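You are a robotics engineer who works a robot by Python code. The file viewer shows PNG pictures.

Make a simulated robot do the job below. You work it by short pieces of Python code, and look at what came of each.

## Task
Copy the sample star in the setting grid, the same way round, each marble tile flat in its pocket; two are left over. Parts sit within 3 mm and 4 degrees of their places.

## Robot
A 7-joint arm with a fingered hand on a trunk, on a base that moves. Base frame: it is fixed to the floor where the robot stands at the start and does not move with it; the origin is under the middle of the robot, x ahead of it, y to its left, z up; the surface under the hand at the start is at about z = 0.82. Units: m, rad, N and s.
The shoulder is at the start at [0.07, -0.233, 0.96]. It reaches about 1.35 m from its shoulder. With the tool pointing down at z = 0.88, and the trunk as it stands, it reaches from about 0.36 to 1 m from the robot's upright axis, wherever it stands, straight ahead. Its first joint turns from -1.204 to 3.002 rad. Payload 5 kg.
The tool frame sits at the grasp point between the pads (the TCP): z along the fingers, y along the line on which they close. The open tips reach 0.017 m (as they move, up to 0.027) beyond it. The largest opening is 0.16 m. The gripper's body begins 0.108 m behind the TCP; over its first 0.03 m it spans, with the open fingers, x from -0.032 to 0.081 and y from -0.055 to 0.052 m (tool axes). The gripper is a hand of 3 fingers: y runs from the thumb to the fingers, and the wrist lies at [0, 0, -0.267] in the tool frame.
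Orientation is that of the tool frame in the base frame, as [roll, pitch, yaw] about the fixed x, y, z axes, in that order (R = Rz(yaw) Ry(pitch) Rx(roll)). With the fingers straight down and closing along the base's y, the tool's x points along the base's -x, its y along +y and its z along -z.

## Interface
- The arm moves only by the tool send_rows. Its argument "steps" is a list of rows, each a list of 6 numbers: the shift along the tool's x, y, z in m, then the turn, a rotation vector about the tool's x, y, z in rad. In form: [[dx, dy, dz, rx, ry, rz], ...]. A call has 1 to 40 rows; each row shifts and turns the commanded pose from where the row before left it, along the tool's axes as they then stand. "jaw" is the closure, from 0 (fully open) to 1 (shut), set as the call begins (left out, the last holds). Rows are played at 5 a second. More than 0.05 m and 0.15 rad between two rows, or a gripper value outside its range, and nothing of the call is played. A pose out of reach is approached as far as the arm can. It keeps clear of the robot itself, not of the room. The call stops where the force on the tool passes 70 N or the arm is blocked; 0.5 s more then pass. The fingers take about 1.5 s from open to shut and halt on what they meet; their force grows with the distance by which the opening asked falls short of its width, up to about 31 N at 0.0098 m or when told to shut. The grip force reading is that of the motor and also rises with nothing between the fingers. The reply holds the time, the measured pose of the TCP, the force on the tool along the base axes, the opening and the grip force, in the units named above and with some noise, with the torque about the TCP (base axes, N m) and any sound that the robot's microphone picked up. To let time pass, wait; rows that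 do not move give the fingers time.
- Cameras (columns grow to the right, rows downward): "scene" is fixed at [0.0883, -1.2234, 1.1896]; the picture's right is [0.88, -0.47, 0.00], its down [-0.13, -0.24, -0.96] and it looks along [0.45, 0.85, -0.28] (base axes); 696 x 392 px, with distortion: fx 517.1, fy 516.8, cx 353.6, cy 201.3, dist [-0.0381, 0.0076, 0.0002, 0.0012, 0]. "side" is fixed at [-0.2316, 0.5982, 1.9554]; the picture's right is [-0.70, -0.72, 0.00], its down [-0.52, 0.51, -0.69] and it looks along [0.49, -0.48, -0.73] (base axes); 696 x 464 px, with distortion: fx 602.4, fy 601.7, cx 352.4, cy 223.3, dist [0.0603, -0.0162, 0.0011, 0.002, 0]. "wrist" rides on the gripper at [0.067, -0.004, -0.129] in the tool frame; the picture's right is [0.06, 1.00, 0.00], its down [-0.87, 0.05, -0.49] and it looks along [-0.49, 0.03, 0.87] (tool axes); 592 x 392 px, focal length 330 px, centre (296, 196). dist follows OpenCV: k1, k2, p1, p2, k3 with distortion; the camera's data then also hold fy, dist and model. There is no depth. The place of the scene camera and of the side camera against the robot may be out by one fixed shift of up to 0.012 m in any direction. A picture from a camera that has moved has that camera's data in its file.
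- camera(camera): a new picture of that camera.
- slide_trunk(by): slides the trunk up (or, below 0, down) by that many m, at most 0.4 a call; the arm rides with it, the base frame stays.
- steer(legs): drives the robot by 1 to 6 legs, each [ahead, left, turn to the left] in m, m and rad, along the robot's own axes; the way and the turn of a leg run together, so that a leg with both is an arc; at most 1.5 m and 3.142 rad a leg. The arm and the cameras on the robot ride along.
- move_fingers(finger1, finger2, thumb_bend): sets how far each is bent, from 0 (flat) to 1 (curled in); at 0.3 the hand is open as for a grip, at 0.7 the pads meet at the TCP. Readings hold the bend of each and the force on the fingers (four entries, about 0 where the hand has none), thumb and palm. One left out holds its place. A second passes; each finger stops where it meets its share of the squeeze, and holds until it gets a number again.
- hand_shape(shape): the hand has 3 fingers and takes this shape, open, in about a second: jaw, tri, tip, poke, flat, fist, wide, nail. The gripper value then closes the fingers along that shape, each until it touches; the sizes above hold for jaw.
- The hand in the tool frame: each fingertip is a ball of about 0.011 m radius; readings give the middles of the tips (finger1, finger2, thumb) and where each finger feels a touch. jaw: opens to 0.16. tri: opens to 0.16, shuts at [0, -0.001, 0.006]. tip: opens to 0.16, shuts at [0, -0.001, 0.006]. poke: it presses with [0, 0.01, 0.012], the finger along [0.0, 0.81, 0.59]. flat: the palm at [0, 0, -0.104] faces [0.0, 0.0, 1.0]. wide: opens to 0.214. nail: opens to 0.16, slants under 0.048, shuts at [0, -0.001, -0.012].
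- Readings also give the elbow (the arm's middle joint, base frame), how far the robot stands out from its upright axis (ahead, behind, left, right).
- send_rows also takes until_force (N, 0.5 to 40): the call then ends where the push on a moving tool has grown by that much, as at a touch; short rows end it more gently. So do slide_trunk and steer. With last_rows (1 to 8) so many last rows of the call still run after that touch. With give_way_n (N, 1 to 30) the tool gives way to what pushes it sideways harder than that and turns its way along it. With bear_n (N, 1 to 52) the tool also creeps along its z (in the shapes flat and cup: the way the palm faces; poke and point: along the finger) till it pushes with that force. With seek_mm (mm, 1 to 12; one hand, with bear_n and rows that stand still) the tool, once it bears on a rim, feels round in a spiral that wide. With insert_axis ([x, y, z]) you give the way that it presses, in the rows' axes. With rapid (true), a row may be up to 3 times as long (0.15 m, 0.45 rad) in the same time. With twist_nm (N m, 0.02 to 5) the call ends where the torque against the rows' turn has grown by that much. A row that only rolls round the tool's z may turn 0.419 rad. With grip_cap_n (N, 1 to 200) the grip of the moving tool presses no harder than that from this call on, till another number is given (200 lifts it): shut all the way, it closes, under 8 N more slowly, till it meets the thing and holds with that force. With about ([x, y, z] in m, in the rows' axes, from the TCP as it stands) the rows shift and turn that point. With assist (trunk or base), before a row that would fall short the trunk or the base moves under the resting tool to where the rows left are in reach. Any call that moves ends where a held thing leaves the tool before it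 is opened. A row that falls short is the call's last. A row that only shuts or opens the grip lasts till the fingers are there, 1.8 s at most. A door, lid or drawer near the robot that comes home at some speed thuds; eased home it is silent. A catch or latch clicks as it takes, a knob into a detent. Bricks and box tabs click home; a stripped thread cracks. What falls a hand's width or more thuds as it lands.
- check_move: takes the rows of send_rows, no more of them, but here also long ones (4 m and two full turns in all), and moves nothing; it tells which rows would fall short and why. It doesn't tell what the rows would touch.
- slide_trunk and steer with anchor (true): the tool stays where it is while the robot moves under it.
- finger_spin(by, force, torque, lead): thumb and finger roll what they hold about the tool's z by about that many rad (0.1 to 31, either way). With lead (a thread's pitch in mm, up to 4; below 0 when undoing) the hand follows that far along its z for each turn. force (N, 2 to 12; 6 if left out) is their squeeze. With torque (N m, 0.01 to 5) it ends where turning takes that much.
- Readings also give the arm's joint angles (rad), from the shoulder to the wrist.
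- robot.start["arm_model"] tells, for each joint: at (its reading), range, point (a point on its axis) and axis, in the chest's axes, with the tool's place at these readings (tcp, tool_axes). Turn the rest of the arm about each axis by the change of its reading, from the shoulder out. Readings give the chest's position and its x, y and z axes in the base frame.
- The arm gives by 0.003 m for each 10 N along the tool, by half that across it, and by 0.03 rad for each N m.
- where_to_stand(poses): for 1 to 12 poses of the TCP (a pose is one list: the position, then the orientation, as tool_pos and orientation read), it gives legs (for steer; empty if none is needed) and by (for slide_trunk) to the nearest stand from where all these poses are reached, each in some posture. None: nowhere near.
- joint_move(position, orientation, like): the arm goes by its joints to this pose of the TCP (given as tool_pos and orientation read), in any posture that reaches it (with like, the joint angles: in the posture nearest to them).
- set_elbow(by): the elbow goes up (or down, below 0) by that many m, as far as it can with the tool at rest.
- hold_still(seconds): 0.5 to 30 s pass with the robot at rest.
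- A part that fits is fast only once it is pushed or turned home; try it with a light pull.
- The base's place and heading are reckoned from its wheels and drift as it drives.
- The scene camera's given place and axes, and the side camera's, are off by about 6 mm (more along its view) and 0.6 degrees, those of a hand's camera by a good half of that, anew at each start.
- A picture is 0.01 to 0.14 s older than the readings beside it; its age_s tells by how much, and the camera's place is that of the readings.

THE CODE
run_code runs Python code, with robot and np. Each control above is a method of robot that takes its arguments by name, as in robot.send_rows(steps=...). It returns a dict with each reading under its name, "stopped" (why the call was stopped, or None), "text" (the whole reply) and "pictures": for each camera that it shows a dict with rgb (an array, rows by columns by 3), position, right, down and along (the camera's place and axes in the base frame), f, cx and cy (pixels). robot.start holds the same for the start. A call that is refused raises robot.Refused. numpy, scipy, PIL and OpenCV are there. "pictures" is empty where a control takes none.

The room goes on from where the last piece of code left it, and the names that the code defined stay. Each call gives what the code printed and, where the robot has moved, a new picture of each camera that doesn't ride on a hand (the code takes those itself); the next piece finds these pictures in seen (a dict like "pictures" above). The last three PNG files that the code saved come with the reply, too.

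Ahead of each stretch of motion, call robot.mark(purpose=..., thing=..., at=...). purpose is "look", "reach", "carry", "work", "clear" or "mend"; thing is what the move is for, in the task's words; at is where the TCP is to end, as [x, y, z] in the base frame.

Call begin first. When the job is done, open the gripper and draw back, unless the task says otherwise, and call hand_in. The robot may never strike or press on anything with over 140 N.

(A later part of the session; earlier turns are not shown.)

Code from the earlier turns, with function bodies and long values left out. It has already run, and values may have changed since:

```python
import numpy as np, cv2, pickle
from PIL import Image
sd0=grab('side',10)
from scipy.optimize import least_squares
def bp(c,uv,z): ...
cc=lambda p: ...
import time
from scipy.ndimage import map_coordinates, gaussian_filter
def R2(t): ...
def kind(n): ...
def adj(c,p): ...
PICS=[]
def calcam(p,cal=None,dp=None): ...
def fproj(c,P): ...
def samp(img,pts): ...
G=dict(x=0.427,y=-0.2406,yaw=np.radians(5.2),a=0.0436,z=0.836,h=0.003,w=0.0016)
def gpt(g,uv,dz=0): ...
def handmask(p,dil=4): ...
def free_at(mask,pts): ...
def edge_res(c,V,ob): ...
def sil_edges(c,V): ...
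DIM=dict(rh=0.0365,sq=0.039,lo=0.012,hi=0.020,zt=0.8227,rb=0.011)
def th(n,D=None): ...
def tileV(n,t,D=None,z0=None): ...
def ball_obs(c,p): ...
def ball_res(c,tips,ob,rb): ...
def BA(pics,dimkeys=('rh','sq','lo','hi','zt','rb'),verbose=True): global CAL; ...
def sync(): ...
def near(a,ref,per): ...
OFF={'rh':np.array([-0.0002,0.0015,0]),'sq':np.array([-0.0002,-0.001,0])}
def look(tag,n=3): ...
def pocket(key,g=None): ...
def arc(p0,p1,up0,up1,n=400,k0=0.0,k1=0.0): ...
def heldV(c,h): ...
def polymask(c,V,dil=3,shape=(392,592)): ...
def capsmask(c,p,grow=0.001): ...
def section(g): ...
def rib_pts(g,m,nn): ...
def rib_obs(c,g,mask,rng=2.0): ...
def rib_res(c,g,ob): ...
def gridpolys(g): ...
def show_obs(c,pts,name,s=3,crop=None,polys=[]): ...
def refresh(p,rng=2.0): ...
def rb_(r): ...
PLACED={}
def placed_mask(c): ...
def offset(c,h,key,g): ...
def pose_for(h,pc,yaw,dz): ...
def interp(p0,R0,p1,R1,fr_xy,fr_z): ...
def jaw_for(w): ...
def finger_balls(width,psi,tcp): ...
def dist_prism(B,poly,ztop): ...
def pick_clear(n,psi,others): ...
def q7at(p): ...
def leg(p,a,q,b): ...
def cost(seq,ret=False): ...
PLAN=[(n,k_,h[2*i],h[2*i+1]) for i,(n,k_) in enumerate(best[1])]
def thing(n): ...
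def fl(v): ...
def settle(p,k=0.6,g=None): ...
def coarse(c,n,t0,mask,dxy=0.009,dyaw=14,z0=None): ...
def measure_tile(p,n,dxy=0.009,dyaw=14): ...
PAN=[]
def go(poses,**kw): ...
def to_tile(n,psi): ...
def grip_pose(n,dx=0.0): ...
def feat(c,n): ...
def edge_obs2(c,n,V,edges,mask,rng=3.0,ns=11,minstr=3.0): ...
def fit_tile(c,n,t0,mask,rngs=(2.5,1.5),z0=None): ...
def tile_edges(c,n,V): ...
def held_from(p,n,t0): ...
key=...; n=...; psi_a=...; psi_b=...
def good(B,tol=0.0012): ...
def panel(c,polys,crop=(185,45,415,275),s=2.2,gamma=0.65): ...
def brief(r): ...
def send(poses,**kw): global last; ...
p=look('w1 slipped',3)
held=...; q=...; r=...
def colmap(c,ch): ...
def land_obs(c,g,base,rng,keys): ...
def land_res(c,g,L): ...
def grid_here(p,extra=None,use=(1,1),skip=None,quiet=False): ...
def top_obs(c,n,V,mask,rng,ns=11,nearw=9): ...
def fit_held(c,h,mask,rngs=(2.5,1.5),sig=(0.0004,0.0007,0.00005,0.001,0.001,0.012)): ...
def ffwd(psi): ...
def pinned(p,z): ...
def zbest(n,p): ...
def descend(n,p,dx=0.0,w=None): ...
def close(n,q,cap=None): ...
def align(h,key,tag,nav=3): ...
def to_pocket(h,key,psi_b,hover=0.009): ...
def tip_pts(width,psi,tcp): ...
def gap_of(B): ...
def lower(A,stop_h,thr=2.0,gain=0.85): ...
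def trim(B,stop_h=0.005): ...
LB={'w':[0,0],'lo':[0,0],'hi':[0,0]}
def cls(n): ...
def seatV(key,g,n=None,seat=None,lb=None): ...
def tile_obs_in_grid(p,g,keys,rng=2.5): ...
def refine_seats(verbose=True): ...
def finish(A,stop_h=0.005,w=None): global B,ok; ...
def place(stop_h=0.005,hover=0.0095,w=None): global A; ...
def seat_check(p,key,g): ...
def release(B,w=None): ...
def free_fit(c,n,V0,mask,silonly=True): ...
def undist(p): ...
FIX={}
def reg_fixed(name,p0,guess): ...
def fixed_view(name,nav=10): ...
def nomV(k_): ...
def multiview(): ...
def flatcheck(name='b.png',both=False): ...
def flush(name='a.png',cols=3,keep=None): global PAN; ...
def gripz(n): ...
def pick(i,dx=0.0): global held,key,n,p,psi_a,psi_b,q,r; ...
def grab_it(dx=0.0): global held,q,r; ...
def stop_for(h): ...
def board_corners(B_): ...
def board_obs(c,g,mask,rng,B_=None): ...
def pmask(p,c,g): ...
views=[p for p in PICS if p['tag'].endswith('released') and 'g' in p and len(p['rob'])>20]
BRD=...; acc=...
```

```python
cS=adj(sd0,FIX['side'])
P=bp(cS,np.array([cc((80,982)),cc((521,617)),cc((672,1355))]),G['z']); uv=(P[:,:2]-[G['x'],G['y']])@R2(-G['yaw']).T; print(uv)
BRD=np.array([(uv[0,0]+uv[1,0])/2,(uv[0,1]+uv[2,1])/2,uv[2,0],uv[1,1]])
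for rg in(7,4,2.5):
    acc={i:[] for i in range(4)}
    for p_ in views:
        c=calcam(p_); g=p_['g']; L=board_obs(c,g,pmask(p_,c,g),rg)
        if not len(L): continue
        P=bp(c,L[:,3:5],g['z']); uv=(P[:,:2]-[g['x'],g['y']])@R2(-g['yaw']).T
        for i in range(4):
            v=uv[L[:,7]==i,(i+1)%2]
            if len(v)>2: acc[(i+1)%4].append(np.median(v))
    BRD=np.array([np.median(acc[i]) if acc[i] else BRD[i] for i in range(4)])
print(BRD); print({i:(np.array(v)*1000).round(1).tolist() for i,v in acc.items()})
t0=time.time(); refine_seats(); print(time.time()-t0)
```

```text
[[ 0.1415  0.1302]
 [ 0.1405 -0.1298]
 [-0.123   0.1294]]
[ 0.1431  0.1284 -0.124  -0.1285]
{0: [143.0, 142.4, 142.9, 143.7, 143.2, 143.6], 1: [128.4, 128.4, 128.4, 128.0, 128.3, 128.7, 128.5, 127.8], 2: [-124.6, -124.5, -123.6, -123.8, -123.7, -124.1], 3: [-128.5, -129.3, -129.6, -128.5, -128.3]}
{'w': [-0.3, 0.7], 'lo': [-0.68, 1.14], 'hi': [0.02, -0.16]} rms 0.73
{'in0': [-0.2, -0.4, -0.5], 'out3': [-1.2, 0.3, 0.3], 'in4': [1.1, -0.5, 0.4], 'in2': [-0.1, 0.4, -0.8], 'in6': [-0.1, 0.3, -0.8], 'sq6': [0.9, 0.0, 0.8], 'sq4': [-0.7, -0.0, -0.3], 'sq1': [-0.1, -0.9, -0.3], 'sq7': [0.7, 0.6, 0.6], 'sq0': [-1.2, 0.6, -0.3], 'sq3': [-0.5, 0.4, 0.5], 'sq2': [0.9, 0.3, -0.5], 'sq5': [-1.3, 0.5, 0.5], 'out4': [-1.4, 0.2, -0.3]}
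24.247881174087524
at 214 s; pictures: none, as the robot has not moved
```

```python
def grid_here(p,extra=None,use=(1,1),skip=None,quiet=False):
    c=calcam(p); base=capsmask(c,p); hm=handmask(p,2)
    if extra is not None: base=base|extra
    g=dict(G); keys=('x','y','yaw','z'); x0=np.array([G[k] for k in keys]); x=x0.copy()
    lk=[k_ for k_ in p.setdefault('placed',list(PLACED)) if k_!=skip]
    tall=np.zeros_like(base)
    for rg in(6,4,2.5,2):
        mk=base|hm
        for k_ in p['placed']: mk=mk|polymask(c,seatV(k_,g),2)
        ob=np.array(rib_obs(c,g,mk,min(rg,5))) if use[0] else []
        b2=base|polymask(c,seatV(skip,g),3) if skip else base
        L=land_obs(c,g,b2,rg,lk); E=board_obs(c,g,mk|capsmask(c,p,0.003),rg)[:,:7]
        def f(x):
            g_={**g,**dict(zip(keys,x))}; sg=0.4 if rg<3 else 1.3
            return np.r_[rb_(rib_res(c,g_,ob)/sg),rb_(land_res(c,g_,L)/(sg*1.6)),rb_(land_res(c,g_,E)/(sg*2)),(x-x0)/[0.0015,0.0015,0.002,0.0006]]
        s=least_squares(f,x,x_scale=0.001); x=s.x; g.update(zip(keys,x))
    p['rob']=ob; p['mask']=mk; md=lambda r:round(float(np.median(np.abs(r))),2) if len(r) else None
    if not quiet: print('  grid d',((x-x0)*1000).round(2),'ribs',len(ob),md(rib_res(c,g,ob)),'tiles',len(L),md(land_res(c,g,L)),'board',len(E),md(land_res(c,g,E)))
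    return g
p_=PICS[-1]; p_['g']=grid_here(p_,skip=key); seat_check(p_,key,p_['g'])
def tall(i,keep=(2,-2,-1)):
    try:
        pick(i); place(stop_h=stop_for(held),hover=stop_for(held)+0.0047)
    except Exception:
        flush(); raise
    flush(keep=keep)
tall(13)
```

```text
grid d [-0.55  1.16  2.14  0.57] ribs 6 0.07 tiles 47 0.27 board 14 0.11
  SEATED? g4 in ('out', 4): off [-0.85  0.14] mm, -0.30 deg, n 44 rms 0.34
== b3 ('out', 5)
t216.9 pos [ 0.7009 -0.5366  0.875 ] psi 69.6 F [-0.5, -0.2, 0.0] w 0.0294 gf 0.0 qm 0.38 q7 -0.894 stop 
   cmd-cam [ 1.1 -0.1  1.5] 14 rows
  b3: moved [-1.2 -1.2] mm -0.9 deg; n 44 rms 0.56
t218.4 pos [ 0.7005 -0.5405  0.8481] psi 68.6 F [0.4, 0.7, 0.1] w 0.0359 gf 0.1 qm 0.42 q7 -0.885 stop 
  b3: moved [1.1 0.7] mm 0.4 deg; n 44 rms 0.34
  tile in tool mm [-2.5  1.4 27.1] yaw 0.6
t220.7 pos [ 0.7013 -0.5399  0.8479] psi 68.6 F [-0.7, -0.6, 1.1] w 0.0176 gf 6.1 qm 0.42 q7 -0.883 stop 
   ff [2.2, 4.3, 0.1, 0.0, 6.4, 0.0] touch [[0.0122, 0.0113, 0.0058], [-0.0121, 0.0125, 0.0072], [-0.0022, -0.0126, 0.0056]] mean F [-0.08, 0.01, 0.59]
  held mm [-0.8  0.9 27.4] yaw 1.0 n 32 rms 0.36
t224.6 pos [ 0.3978 -0.3418  0.8697] psi -18.0 F [0.0, 0.7, 0.5] w 0.0179 gf 7.1 qm 0.32 q7 1.176 stop 
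   ff [2.5, 4.7, 0.0, 0.1, 6.8, 0.0] 17 rows; fed [-2.9 -1.   0. ]
  in hand shift [-0.09  0.45] turn 0.49 n 31 med 0.07
  grid d [-2.12 -0.38 -1.14  0.36] ribs 19 0.12 tiles 38 0.4 board 17 0.25
  to go: xy [0.84 0.73] (pocket axes [0.58 0.94]) height 8.5 turn -0.63 tilt [0.31 0.33]
t225.6 pos [ 0.3987 -0.3405  0.8666] psi -18.5 F [-0.4, 0.2, -0.2] w 0.0179 gf 7.1 qm 0.33 q7 1.182 stop 
   ff [2.5, 5.0, 0.0, 0.0, 6.7, 0.0]
  in hand shift [-0.11  0.42] turn 0.56 n 30 med 0.07
  grid d [-1.48 -1.27  0.77 -0.52] ribs 22 0.24 tiles 39 0.48 board 17 0.22
  to go: xy [0.16 0.17] (pocket axes [0.1  0.21]) height 6.0 turn -0.15 tilt [0.31 0.25]
  worst side 0.32
t226.8 pos [ 0.3986 -0.3405  0.8667] psi -18.5 F [-0.6, 0.2, -0.6] w 0.029 gf 0.1 qm 0.33 q7 1.182 stop 
   ff [0.1, 0.1, 0.1, 0.1, 0.0, 0.1]
  grid d [-1.54 -1.24  0.39 -0.52] ribs 18 0.29 tiles 41 0.46 board 18 0.19
  SEATED? b3 in ('out', 5): off [ 0.6  -0.05] mm, 0.08 deg, n 42 rms 0.47
at 227 s; pictures: scene, side, a.png
```

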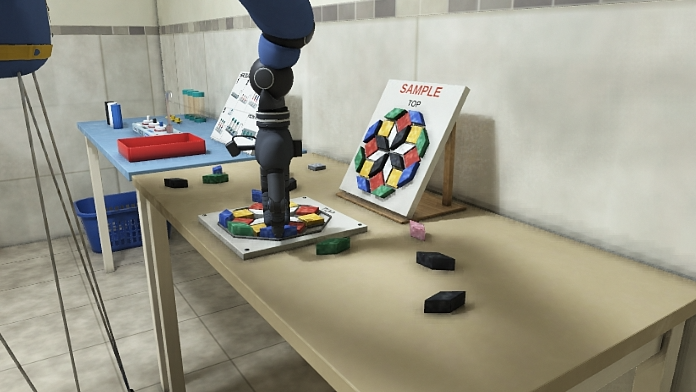

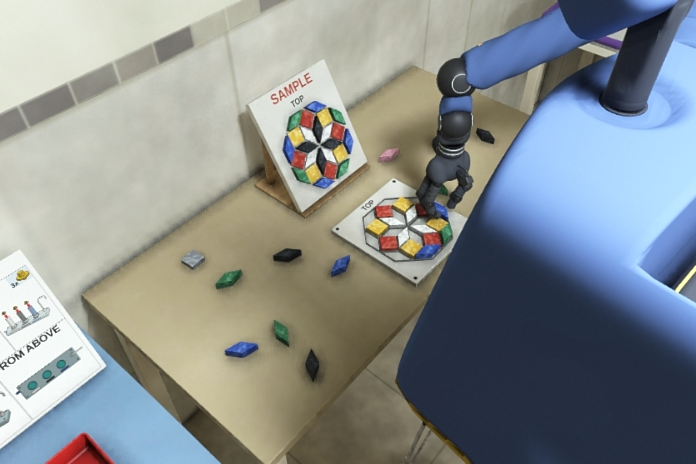

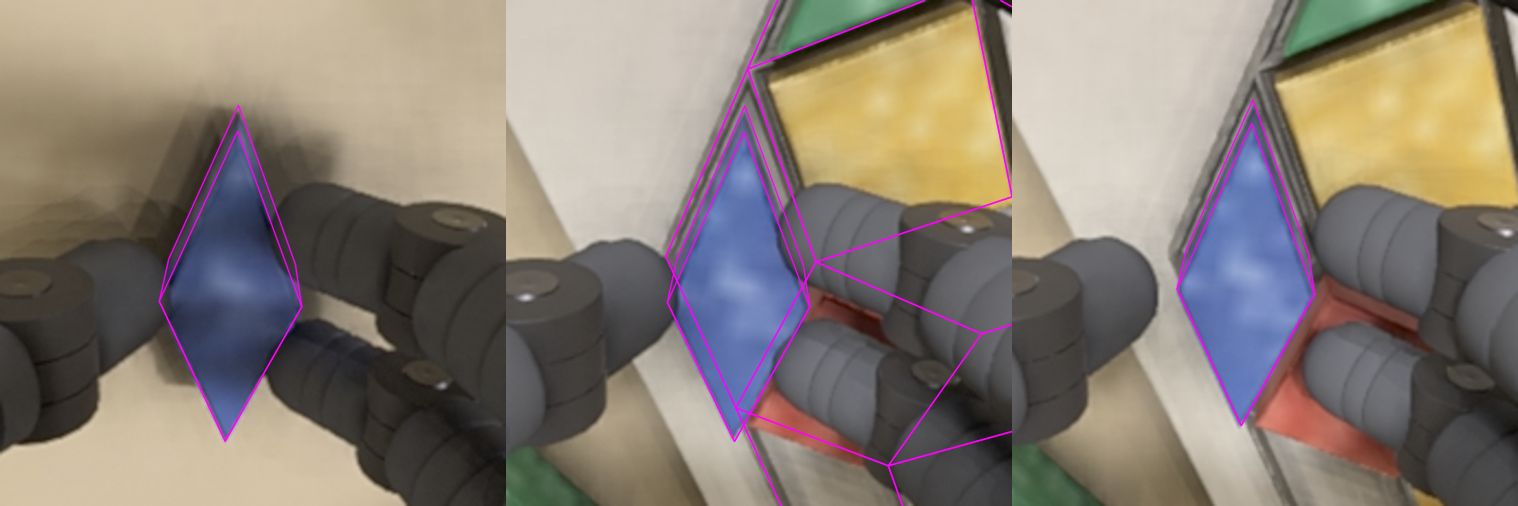

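```python
tall(14)
```

```text
== g3 ('out', 6)
t228.7 pos [ 0.4751 -0.4208  0.8758] psi 0.3 F [-0.3, -0.2, -1.3] w 0.0288 gf 0.0 qm 0.34 q7 0.648 stop 
   cmd-cam [ 1.  -1.3  0.8] 7 rows
  g3: moved [-1.4 -0.1] mm 0.9 deg; n 40 rms 0.59
t229.9 pos [ 0.476  -0.4215  0.8493] psi 1.2 F [-0.1, 0.9, -0.6] w 0.0363 gf 0.0 qm 0.38 q7 0.62 stop 
  g3: moved [-0.6 -1.1] mm -0.8 deg; n 41 rms 0.49
  tile in tool mm [ 0.5  0.  28.1] yaw -0.6
t231.4 pos [ 0.4738 -0.4228  0.8478] psi 1.2 F [0.3, -0.3, 0.7] w 0.0198 gf 7.1 qm 0.39 q7 0.618 stop 
   ff [2.5, 3.4, 0.1, 0.0, 6.1, 0.0] touch [[0.012, 0.0129, 0.0071], [-0.0116, 0.0141, 0.0069], [-0.001, -0.0111, 0.0056]] mean F [0.03, 0.3, -0.05]
  held mm [-1.5  2.6 27.6] yaw -0.1 n 34 rms 0.47
t233.4 pos [ 0.476  -0.3352  0.8707] psi 28.1 F [0.5, -0.4, -0.7] w 0.0197 gf 7.4 qm 0.32 q7 0.34 stop 
   ff [2.5, 3.4, 0.0, 0.0, 6.0, 0.0] 8 rows; fed [-1.4 -0.7  0. ]
  in hand shift [0.01 0.34] turn 0.12 n 34 med 0.17
  grid d [-0.15 -1.58 -1.08  0.75] ribs 18 0.16 tiles 39 0.25 board 11 0.14
  to go: xy [0.11 0.46] (pocket axes [0.31 0.36]) height 9.6 turn -0.48 tilt [0.07 0.33]
t234.4 pos [ 0.4754 -0.3348  0.8662] psi 27.7 F [-0.6, 0.4, 0.3] w 0.0197 gf 7.0 qm 0.33 q7 0.346 stop 
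   ff [2.6, 4.4, 0.0, 0.0, 6.2, 0.1]
  in hand shift [0.55 0.1 ] turn -0.13 n 34 med 0.2
  grid d [-0.44  0.19 -1.58 -0.04] ribs 14 0.19 tiles 36 0.3 board 12 0.18
  to go: xy [0.23 0.29] (pocket axes [0.34 0.15]) height 4.7 turn 0.32 tilt [0.09 0.06]
  worst side 0.43
t235.4 pos [ 0.4746 -0.3353  0.8658] psi 27.7 F [0.0, -0.7, -0.1] w 0.0279 gf 0.0 qm 0.33 q7 0.346 stop 
   ff [0.0, 1.1, 0.0, 0.0, 0.0, 0.1]
  grid d [ 0.47 -0.76 -1.52  0.32] ribs 22 0.09 tiles 38 0.35 board 11 0.05
  SEATED? g3 in ('out', 6): off [-0.22 -0.15] mm, -0.78 deg, n 44 rms 0.48
at 235 s; pictures: scene, side, a.png
```

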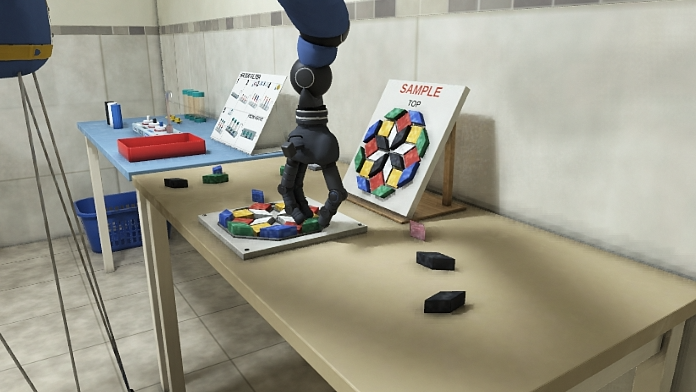

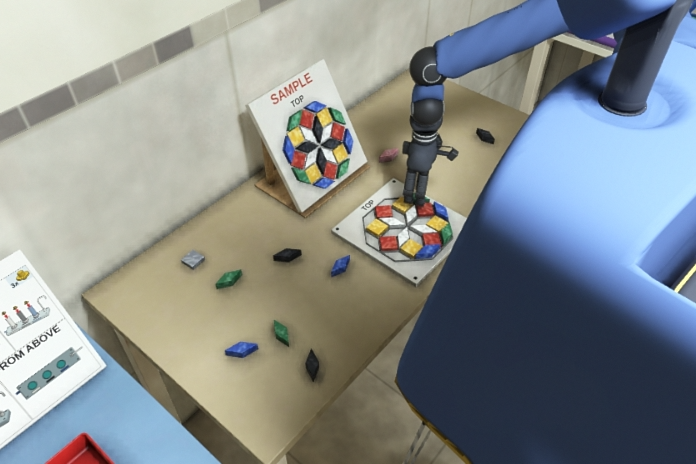

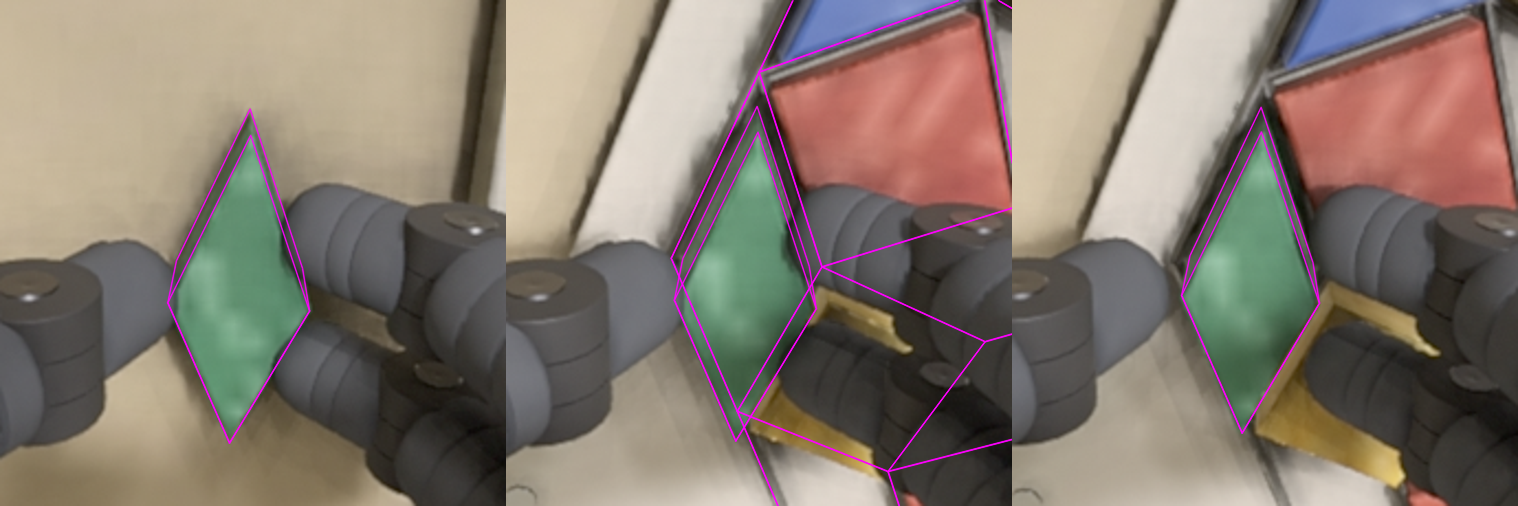

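```python
def tall(i,keep=(2,-2,-1),flat=False):
    try:
        pick(i)
        if flat: flatcheck()
        place(stop_h=stop_for(held)+0.0002,hover=stop_for(held)+0.0047)
    except Exception:
        flush(); raise
    flush(keep=keep)
tall(15,flat=True)
```

```text
== b2 ('out', 1)
t239.3 pos [0.439  0.2733 0.8757] psi 58.2 F [0.7, 0.7, 0.6] w 0.0303 gf 0.0 qm 0.24 q7 0.714 stop 
   cmd-cam [-1.1 -0.9 -0.4] 17 rows
  b2: moved [0.1 1.5] mm 0.9 deg; n 41 rms 0.61
t240.8 pos [0.4396 0.2735 0.847 ] psi 59.5 F [-0.1, 0.2, -0.2] w 0.0364 gf 0.1 qm 0.26 q7 0.663 stop 
  b2: moved [-0.6 -0.6] mm -0.6 deg; n 41 rms 0.57
  tile in tool mm [-0.4  1.3 27. ] yaw -0.6
t243.1 pos [0.4397 0.2731 0.8473] psi 59.5 F [-0.8, -0.7, 0.2] w 0.0197 gf 6.8 qm 0.26 q7 0.663 stop 
   ff [3.0, 3.3, 0.0, 0.1, 6.4, 0.1] touch [[0.0119, 0.0116, 0.0059], [-0.011, 0.0134, 0.0067], [-0.0011, -0.0103, 0.0062]] mean F [0.06, 0.06, 0.0]
  held mm [-0.5  2.2 27.1] yaw 0.5 n 35 rms 0.46
t247.0 pos [ 0.4573 -0.151   0.8681] psi -17.4 F [0.6, -0.5, 0.3] w 0.0197 gf 7.0 qm 0.32 q7 1.524 stop 
   ff [2.9, 3.5, 0.0, 0.1, 6.3, 0.1] 17 rows; fed [-2.7 -0.8  0. ]
  in hand shift [ 0.1  -0.07] turn -0.02 n 33 med 0.12
  grid d [-2.03 -0.26 -0.08 -1.14] ribs 34 0.14 tiles 55 0.31 board 11 0.34
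  to go: xy [-0.38  0.93] (pocket axes [ 0.64 -0.78]) height 7.0 turn -0.20 tilt [-0.16 -0.19]
t247.8 pos [ 0.4568 -0.1497  0.8676] psi -17.9 F [0.3, -0.2, -0.7] w 0.0197 gf 7.5 qm 0.32 q7 1.532 stop 
   ff [3.0, 3.5, 0.0, 0.1, 6.3, 0.0]
  in hand shift [ 0.07 -0.08] turn -0.05 n 33 med 0.09
  grid d [-1.43  0.53  0.09 -0.38] ribs 32 0.13 tiles 54 0.37 board 12 0.29
  to go: xy [0.2  0.71] (pocket axes [ 0.02 -0.74]) height 7.1 turn 0.29 tilt [-0.2  -0.21]
  worst side 0.84
t248.8 pos [ 0.4567 -0.1494  0.8679] psi -17.9 F [0.1, -0.4, 0.1] w 0.0287 gf 0.1 qm 0.32 q7 1.532 stop 
   ff [0.0, 0.1, 0.0, 0.0, 0.1, 0.0]
  grid d [-1.36  0.39  0.29 -0.49] ribs 34 0.16 tiles 56 0.32 board 12 0.33
  SEATED? b2 in ('out', 1): off [-0.08 -0.41] mm, -0.21 deg, n 44 rms 0.45
at 249 s; pictures: scene, side, b.png, a.png
```

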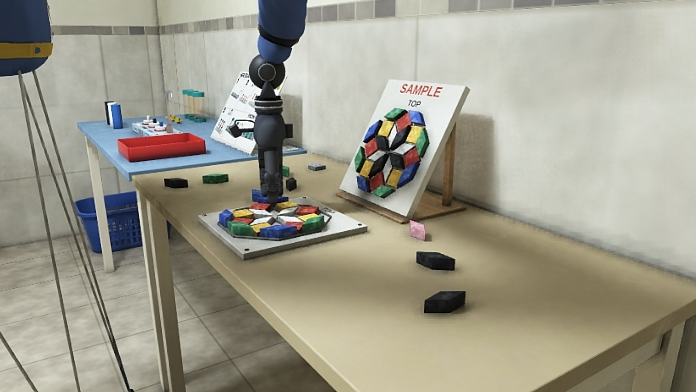

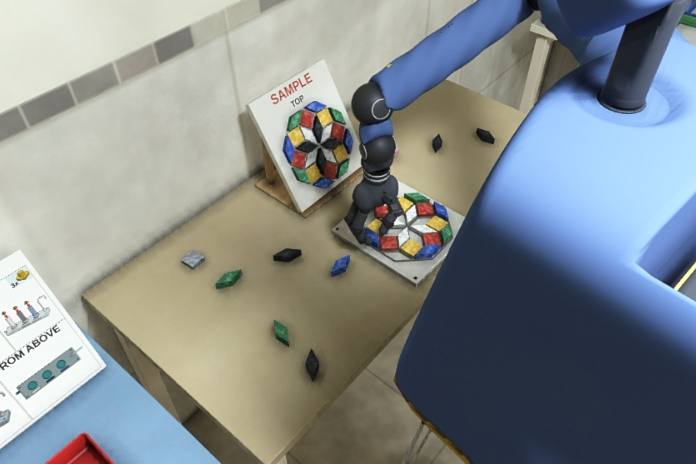

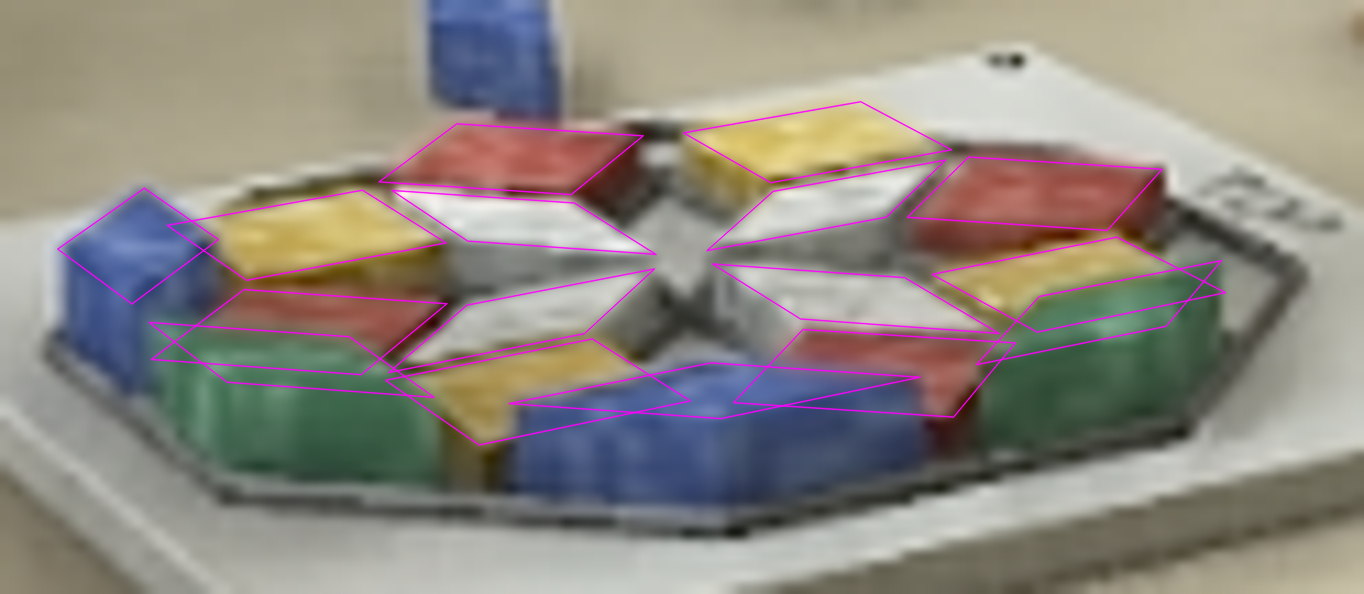

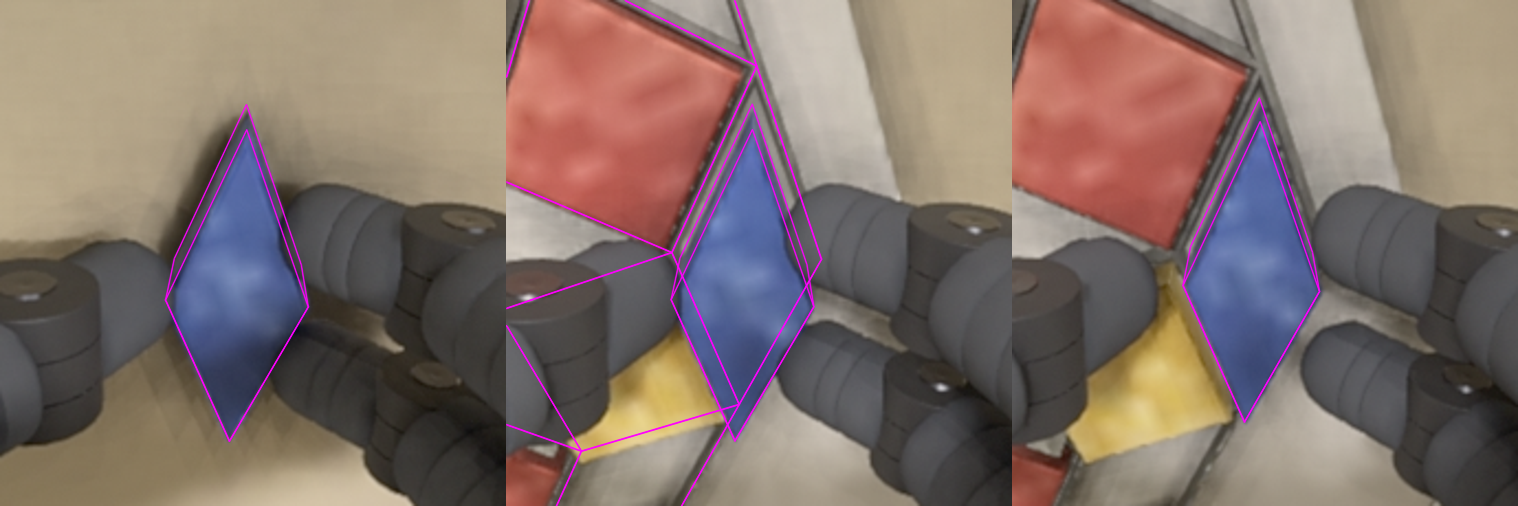

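```python
import inspect
tall(16)
```

```text
== g2 ('out', 2)
t251.6 pos [0.4108 0.184  0.8762] psi -12.0 F [0.2, -0.7, -0.8] w 0.0288 gf 0.0 qm 0.24 q7 1.962 stop 
   cmd-cam [-0.7  0.7 -0.6] 12 rows
  g2: moved [-2.3  1.6] mm -0.3 deg; n 38 rms 0.52
t253.0 pos [0.4085 0.1857 0.8483] psi -12.0 F [0.7, -0.1, -0.3] w 0.0365 gf 0.0 qm 0.27 q7 1.939 stop 
  g2: moved [-1.5 -2.6] mm 0.1 deg; n 44 rms 0.17
  tile in tool mm [-0.8  1.  27. ] yaw 0.1
t254.5 pos [0.4086 0.1858 0.8487] psi -12.0 F [0.0, -0.3, 0.2] w 0.018 gf 5.7 qm 0.27 q7 1.939 stop 
   ff [1.7, 3.9, 0.0, 0.0, 6.0, 0.0] touch [[0.0126, 0.0109, 0.0067], [-0.0121, 0.013, 0.0073], [-0.0018, -0.0109, 0.0063]] mean F [0.09, -0.52, 0.3]
  held mm [-0.9  2.  27.2] yaw -0.0 n 34 rms 0.24
t257.6 pos [ 0.3826 -0.1563  0.8696] psi 27.6 F [-0.6, 0.2, -0.6] w 0.0178 gf 6.8 qm 0.31 q7 0.846 stop 
   ff [2.7, 5.0, 0.0, 0.0, 7.5, 0.0] 13 rows; fed [-1.4 -0.5  0. ]
  in hand shift [-0.3  -0.31] turn -0.0 n 31 med 0.11
  grid d [-2.24 -1.04 -0.46 -0.87] ribs 17 0.05 tiles 55 0.26 board 13 0.91
  to go: xy [-0.11  0.06] (pocket axes [ 0.07 -0.11]) height 10.1 turn 0.24 tilt [-0.27  0.26]
t259.1 pos [ 0.382 -0.157  0.866] psi 28.3 F [0.5, 0.5, -0.6] w 0.0179 gf 6.7 qm 0.31 q7 0.831 stop stopped in row 4: the force on the tool chang
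   ff [2.9, 4.8, 0.1, 0.0, 8.3, 0.2]
  in hand shift [-0.46 -0.32] turn -0.1 n 32 med 0.15
  grid d [-1.21  1.01 -0.76 -1.6 ] ribs 17 0.1 tiles 57 0.23 board 14 0.92
  to go: xy [-0.07  0.32] (pocket axes [-0.09 -0.31]) height 5.8 turn -0.16 tilt [-0.26  0.16]
  worst side 0.41
t260.2 pos [ 0.3819 -0.157   0.8661] psi 28.2 F [-1.2, -0.1, -0.2] w 0.0289 gf 0.0 qm 0.31 q7 0.831 stop 
   ff [0.0, 0.0, 0.0, 0.0, 0.0, 0.1]
  grid d [-1.2   0.96 -0.71 -1.5 ] ribs 17 0.12 tiles 55 0.32 board 15 0.88
  SEATED? g2 in ('out', 2): off [-0.27  0.06] mm, 0.05 deg, n 44 rms 0.38
at 260 s; pictures: scene, side, a.png
```

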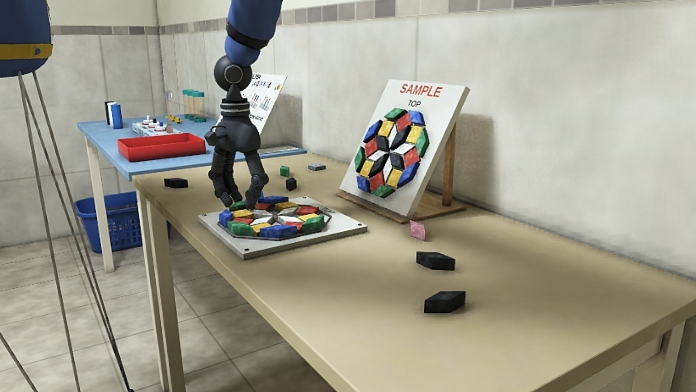

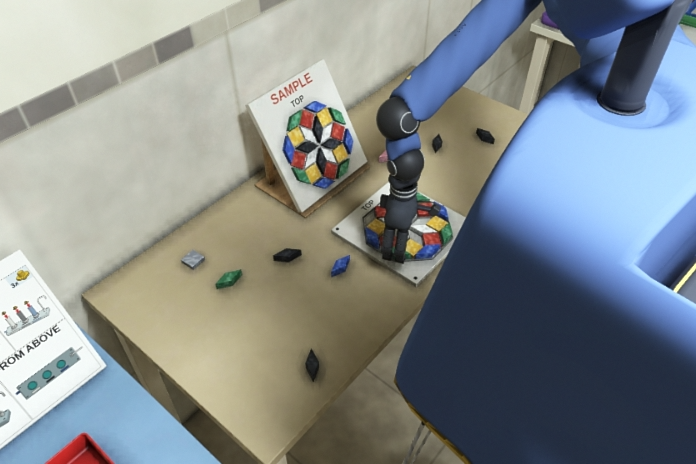

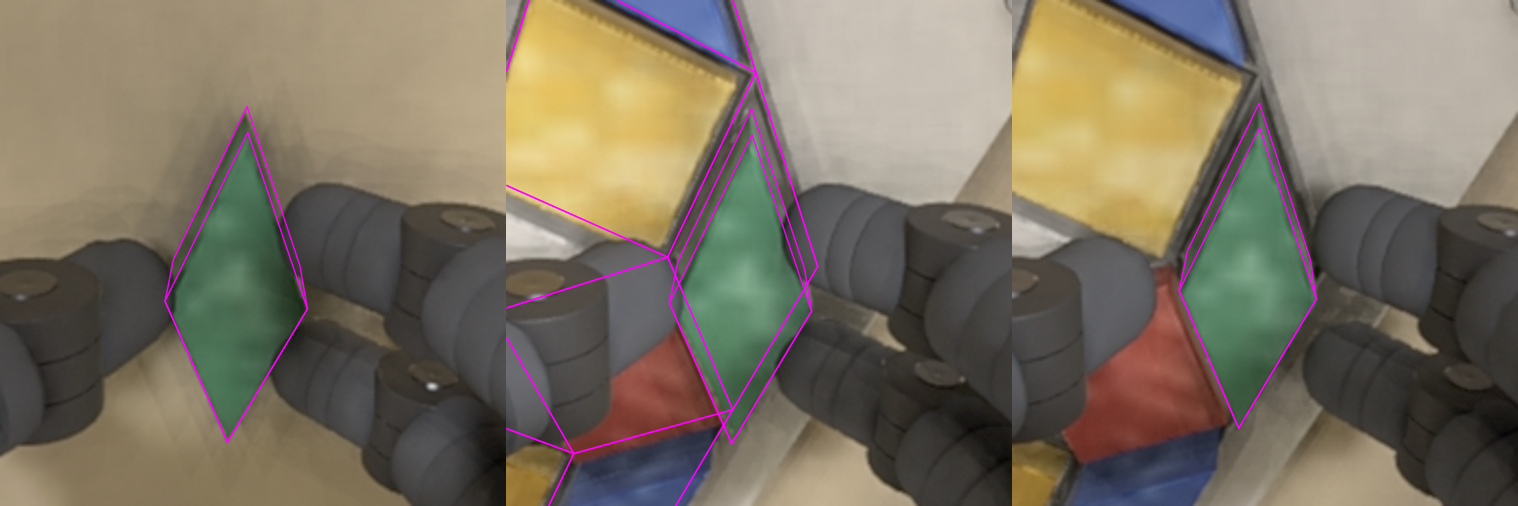

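```python
tall(17,flat=True)
```

```text
== g1 ('out', 0)
t263.4 pos [0.6141 0.1791 0.8785] psi 85.6 F [1.2, -0.2, -0.1] w 0.029 gf 0.0 qm 0.41 q7 -0.072 stop 
   cmd-cam [-0.5 -1.1 -1.8] 13 rows
  g1: moved [0.9 0.9] mm -0.9 deg; n 44 rms 0.38
t264.7 pos [0.6142 0.1792 0.8478] psi 85.1 F [1.0, 0.7, -0.1] w 0.0362 gf 0.0 qm 0.43 q7 -0.086 stop 
  g1: moved [-0.6 -0.2] mm 0.3 deg; n 42 rms 0.47
  tile in tool mm [-1.7  1.3 27.7] yaw -0.1
t265.9 pos [0.6143 0.1793 0.8478] psi 85.1 F [1.1, -0.6, -0.3] w 0.0179 gf 6.6 qm 0.43 q7 -0.086 stop 
   ff [2.4, 3.2, 0.0, 0.1, 5.7, 0.0] touch [[0.0123, 0.0123, 0.0065], [-0.0115, 0.0132, 0.0072], [-0.0023, -0.0109, 0.0059]] mean F [-0.04, -0.11, -0.12]
  held mm [-1.5  1.9 27.7] yaw -0.1 n 35 rms 0.41
t269.2 pos [ 0.5176 -0.1952  0.8699] psi 117.7 F [0.9, 0.9, -1.0] w 0.0184 gf 6.8 qm 0.42 q7 -0.944 stop 
   ff [2.6, 4.1, 0.0, 0.1, 6.7, 0.1] 14 rows; fed [-0.7  1.8  0. ]
  in hand shift [-0.11  0.3 ] turn 0.27 n 35 med 0.07
  grid d [-1.41  1.29 -2.64  0.77] ribs 9 0.14 tiles 34 0.27 board 6 0.12
  to go: xy [ 2.38 -0.03] (pocket axes [-1.13 -2.1 ]) height 9.0 turn -0.20 tilt [0.  0.2]
t270.5 pos [ 0.5205 -0.1939  0.8662] psi 117.7 F [-0.1, -0.5, -0.6] w 0.0184 gf 6.6 qm 0.42 q7 -0.949 stop 
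   ff [2.8, 4.4, 0.0, 0.0, 6.7, 0.1]
  in hand shift [-0.34  0.37] turn 0.45 n 35 med 0.09
  grid d [-1.14  2.11 -1.6  -0.11] ribs 8 0.1 tiles 33 0.31 board 7 0.11
  to go: xy [-0.13 -1.  ] (pocket axes [-0.82  0.58]) height 5.3 turn -0.45 tilt [0.07 0.2 ]
  worst side 1.09
t271.6 pos [ 0.5204 -0.194   0.8664] psi 117.7 F [0.9, 0.5, 0.2] w 0.0278 gf 0.0 qm 0.43 q7 -0.949 stop 
   ff [0.0, 0.1, 0.0, 0.0, 0.1, 0.1]
  grid d [-1.17  2.21 -1.87  0.15] ribs 7 0.1 tiles 33 0.38 board 7 0.07
  SEATED? g1 in ('out', 0): off [1.37 0.28] mm, 0.02 deg, n 44 rms 0.49
at 272 s; pictures: scene, side, b.png, a.png
```

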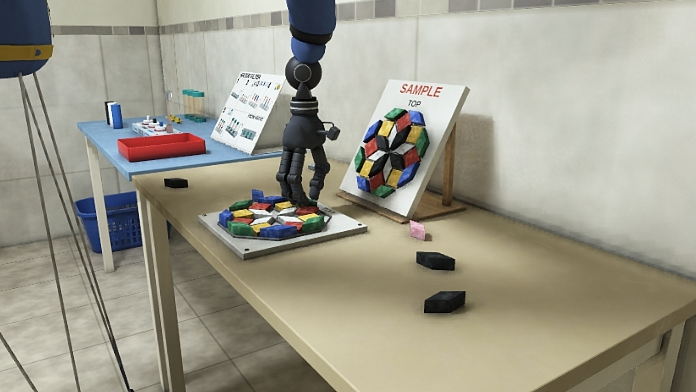

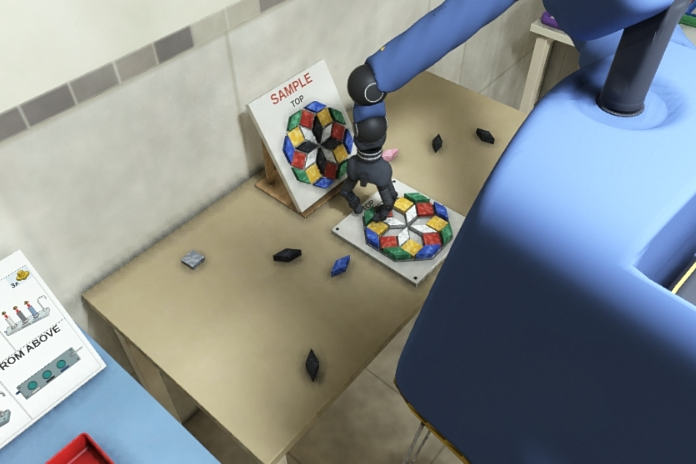

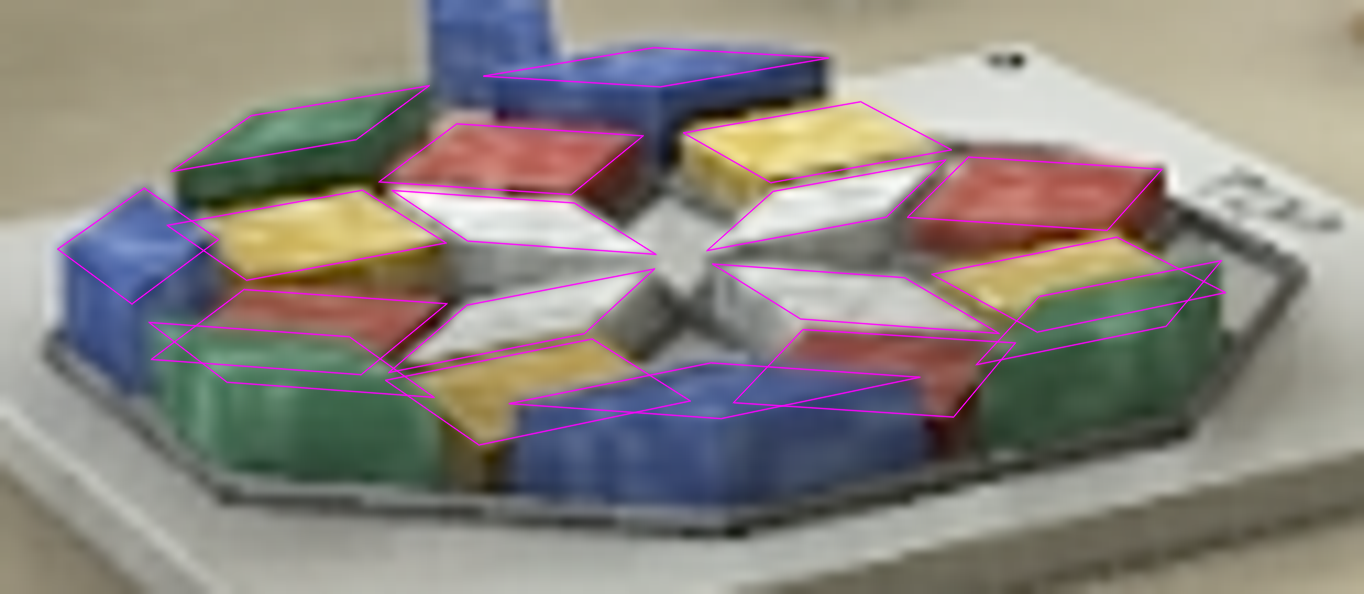

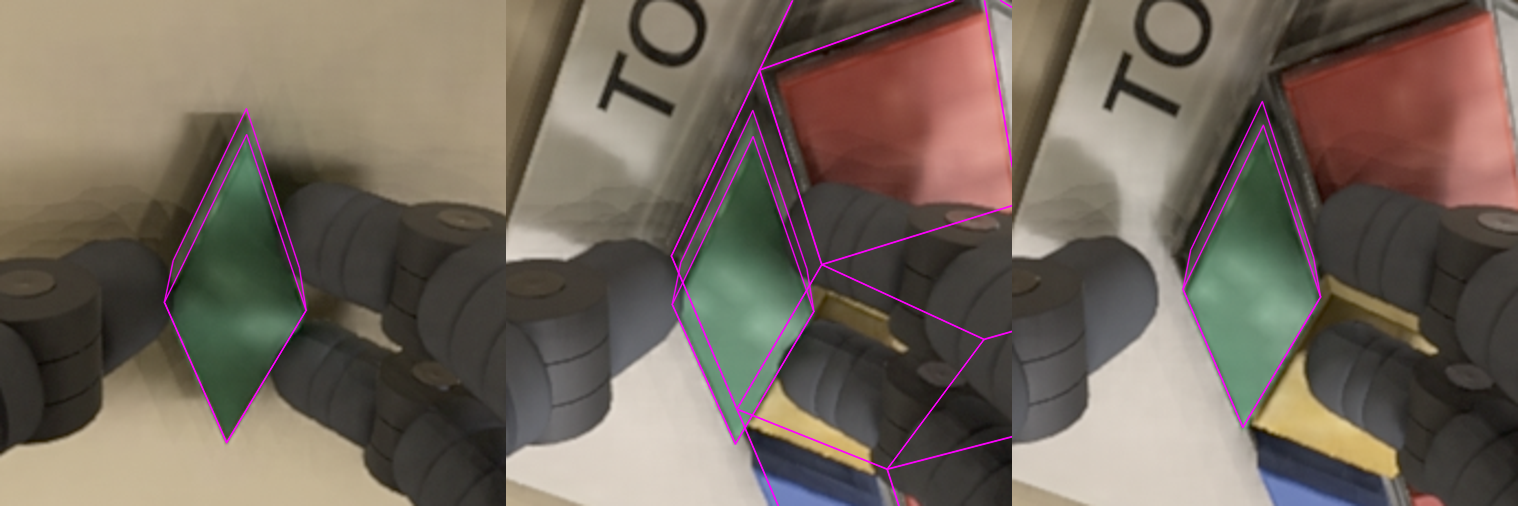

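```python
try:
    pick(18); flatcheck()
finally:
    flush()
```

```text
== b1 ('out', 7)
t273.6 pos [ 0.4599 -0.0403  0.8749] psi 95.7 F [-0.5, -0.6, -0.1] w 0.0279 gf 0.3 qm 0.34 q7 -0.237 stop 
   cmd-cam [-0.2 -0.1  0.5] 8 rows
  b1: moved [0.3 2.6] mm 0.4 deg; n 42 rms 0.31
t275.2 pos [ 0.4617 -0.0363  0.8472] psi 96.2 F [-0.7, -0.1, 0.5] w 0.0346 gf 0.1 qm 0.38 q7 -0.279 stop 
  b1: moved [ 0.7 -0.5] mm -0.1 deg; n 44 rms 0.30
  tile in tool mm [-1.   3.3 27.3] yaw 0.1
t276.7 pos [ 0.4605 -0.0364  0.8475] psi 96.3 F [0.8, 0.7, 0.0] w 0.0184 gf 4.8 qm 0.38 q7 -0.276 stop 
   ff [2.0, 3.5, 0.1, 0.0, 5.5, 0.0] touch [[0.0124, 0.0126, 0.006], [-0.0119, 0.0124, 0.0071], [-0.0009, -0.0108, 0.007]] mean F [0.14, -0.21, 0.38]
  held mm [-0.5  2.2 27.7] yaw -1.1 n 32 rms 0.18
at 277 s; pictures: scene, side, b.png, a.png
```

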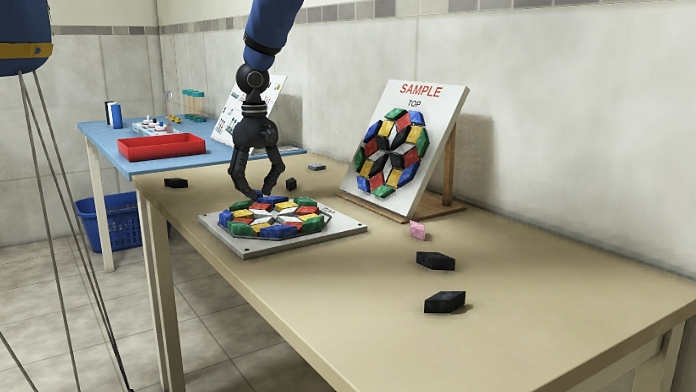

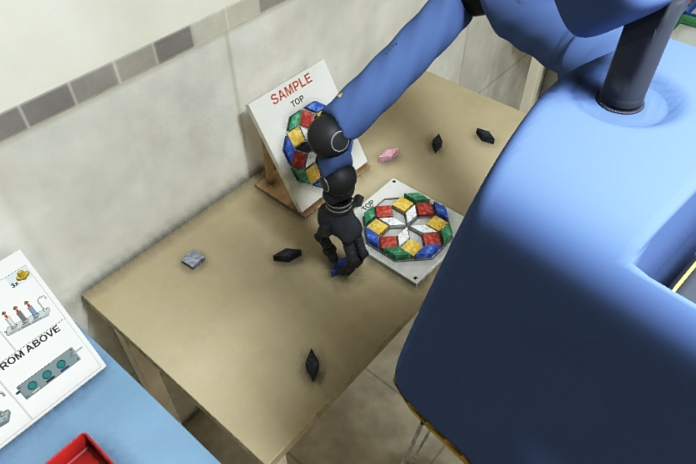

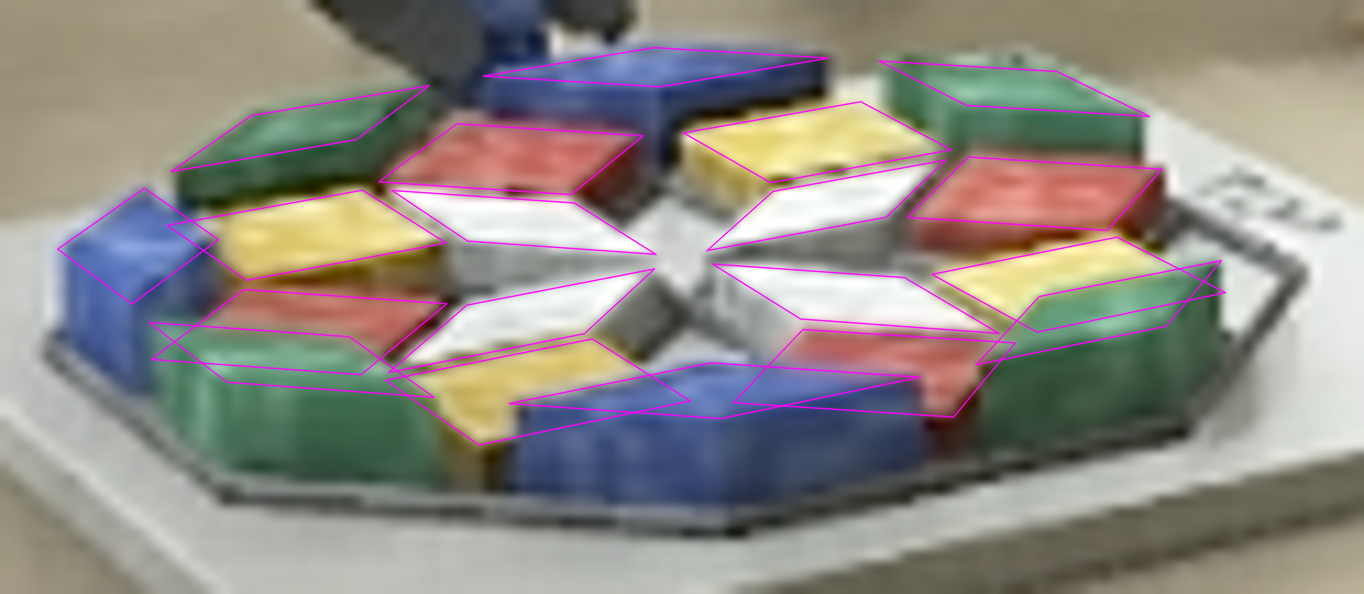

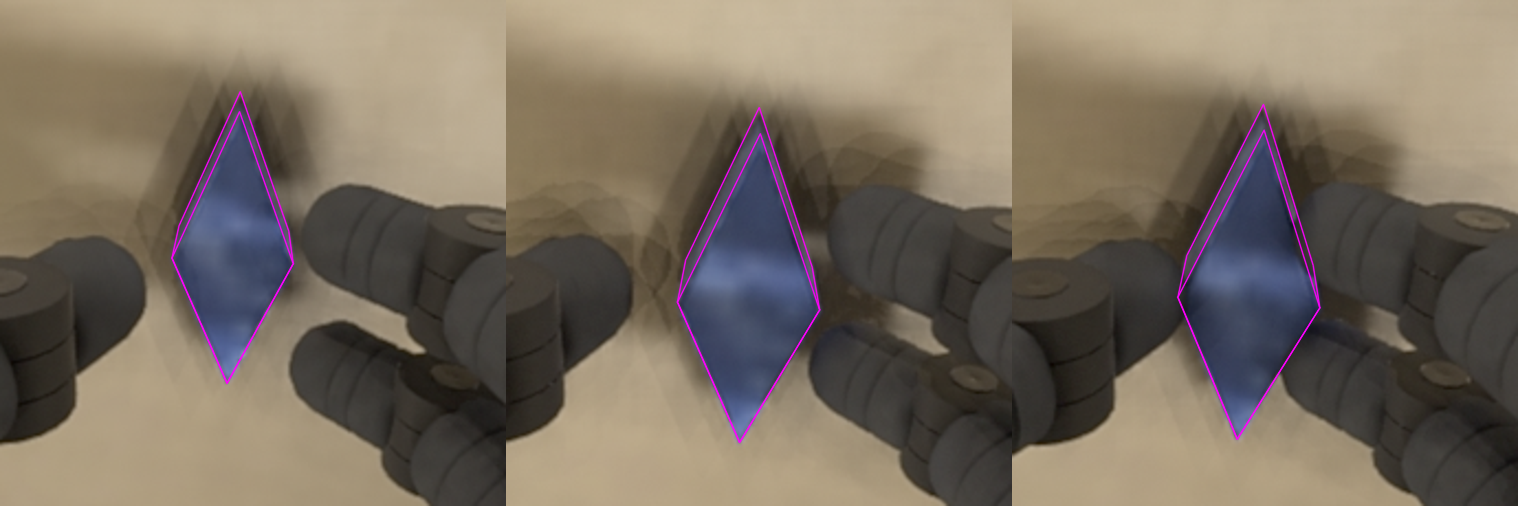

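```python
try:
    place(stop_h=stop_for(held)+0.0002,hover=stop_for(held)+0.0047)
finally:
    flush()
```

```text
t279.4 pos [ 0.5271 -0.2715  0.8721] psi 74.1 F [-0.1, 0.0, -0.3] w 0.0191 gf 6.9 qm 0.41 q7 -0.342 stop 
   ff [3.2, 4.2, 0.0, 0.1, 7.3, 0.1] 11 rows; fed [-0.4  0.4  0. ]
  in hand shift [0.21 0.17] turn -0.15 n 30 med 0.16
  grid d [-1.29  1.09  1.86 -0.16] ribs 0 None tiles 46 0.35 board 18 0.53
  to go: xy [ 1.44 -0.97] (pocket axes [-0.5  -1.66]) height 10.9 turn 0.15 tilt [0.28 0.16]
t281.1 pos [ 0.5289 -0.2743  0.866 ] psi 74.1 F [0.0, 0.6, 1.1] w 0.0191 gf 7.2 qm 0.42 q7 -0.353 stop stopped in row 5: the force on the tool chang
   ff [3.0, 6.1, 0.0, 0.0, 7.4, 0.0]
  in hand shift [-0.57  0.34] turn 0.61 n 31 med 0.2
  grid d [ 0.04  1.85  1.05 -0.63] ribs 0 None tiles 42 0.52 board 16 0.63
  to go: xy [-0.   -0.17] (pocket axes [-0.17 -0.05]) height 4.7 turn -0.66 tilt [0.34 0.08]
  worst side 0.45
t282.0 pos [ 0.5289 -0.2745  0.8658] psi 74.1 F [0.7, 0.0, 1.4] w 0.028 gf 0.1 qm 0.42 q7 -0.353 stop 
   ff [0.0, 0.3, 0.1, 0.0, 0.0, 0.0]
  grid d [ 0.18  1.69  1.18 -0.6 ] ribs 0 None tiles 42 0.4 board 18 0.47
  SEATED? b1 in ('out', 7): off [-0.06 -0.27] mm, 0.67 deg, n 41 rms 0.41
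at 282 s; pictures: scene, side, a.png
```

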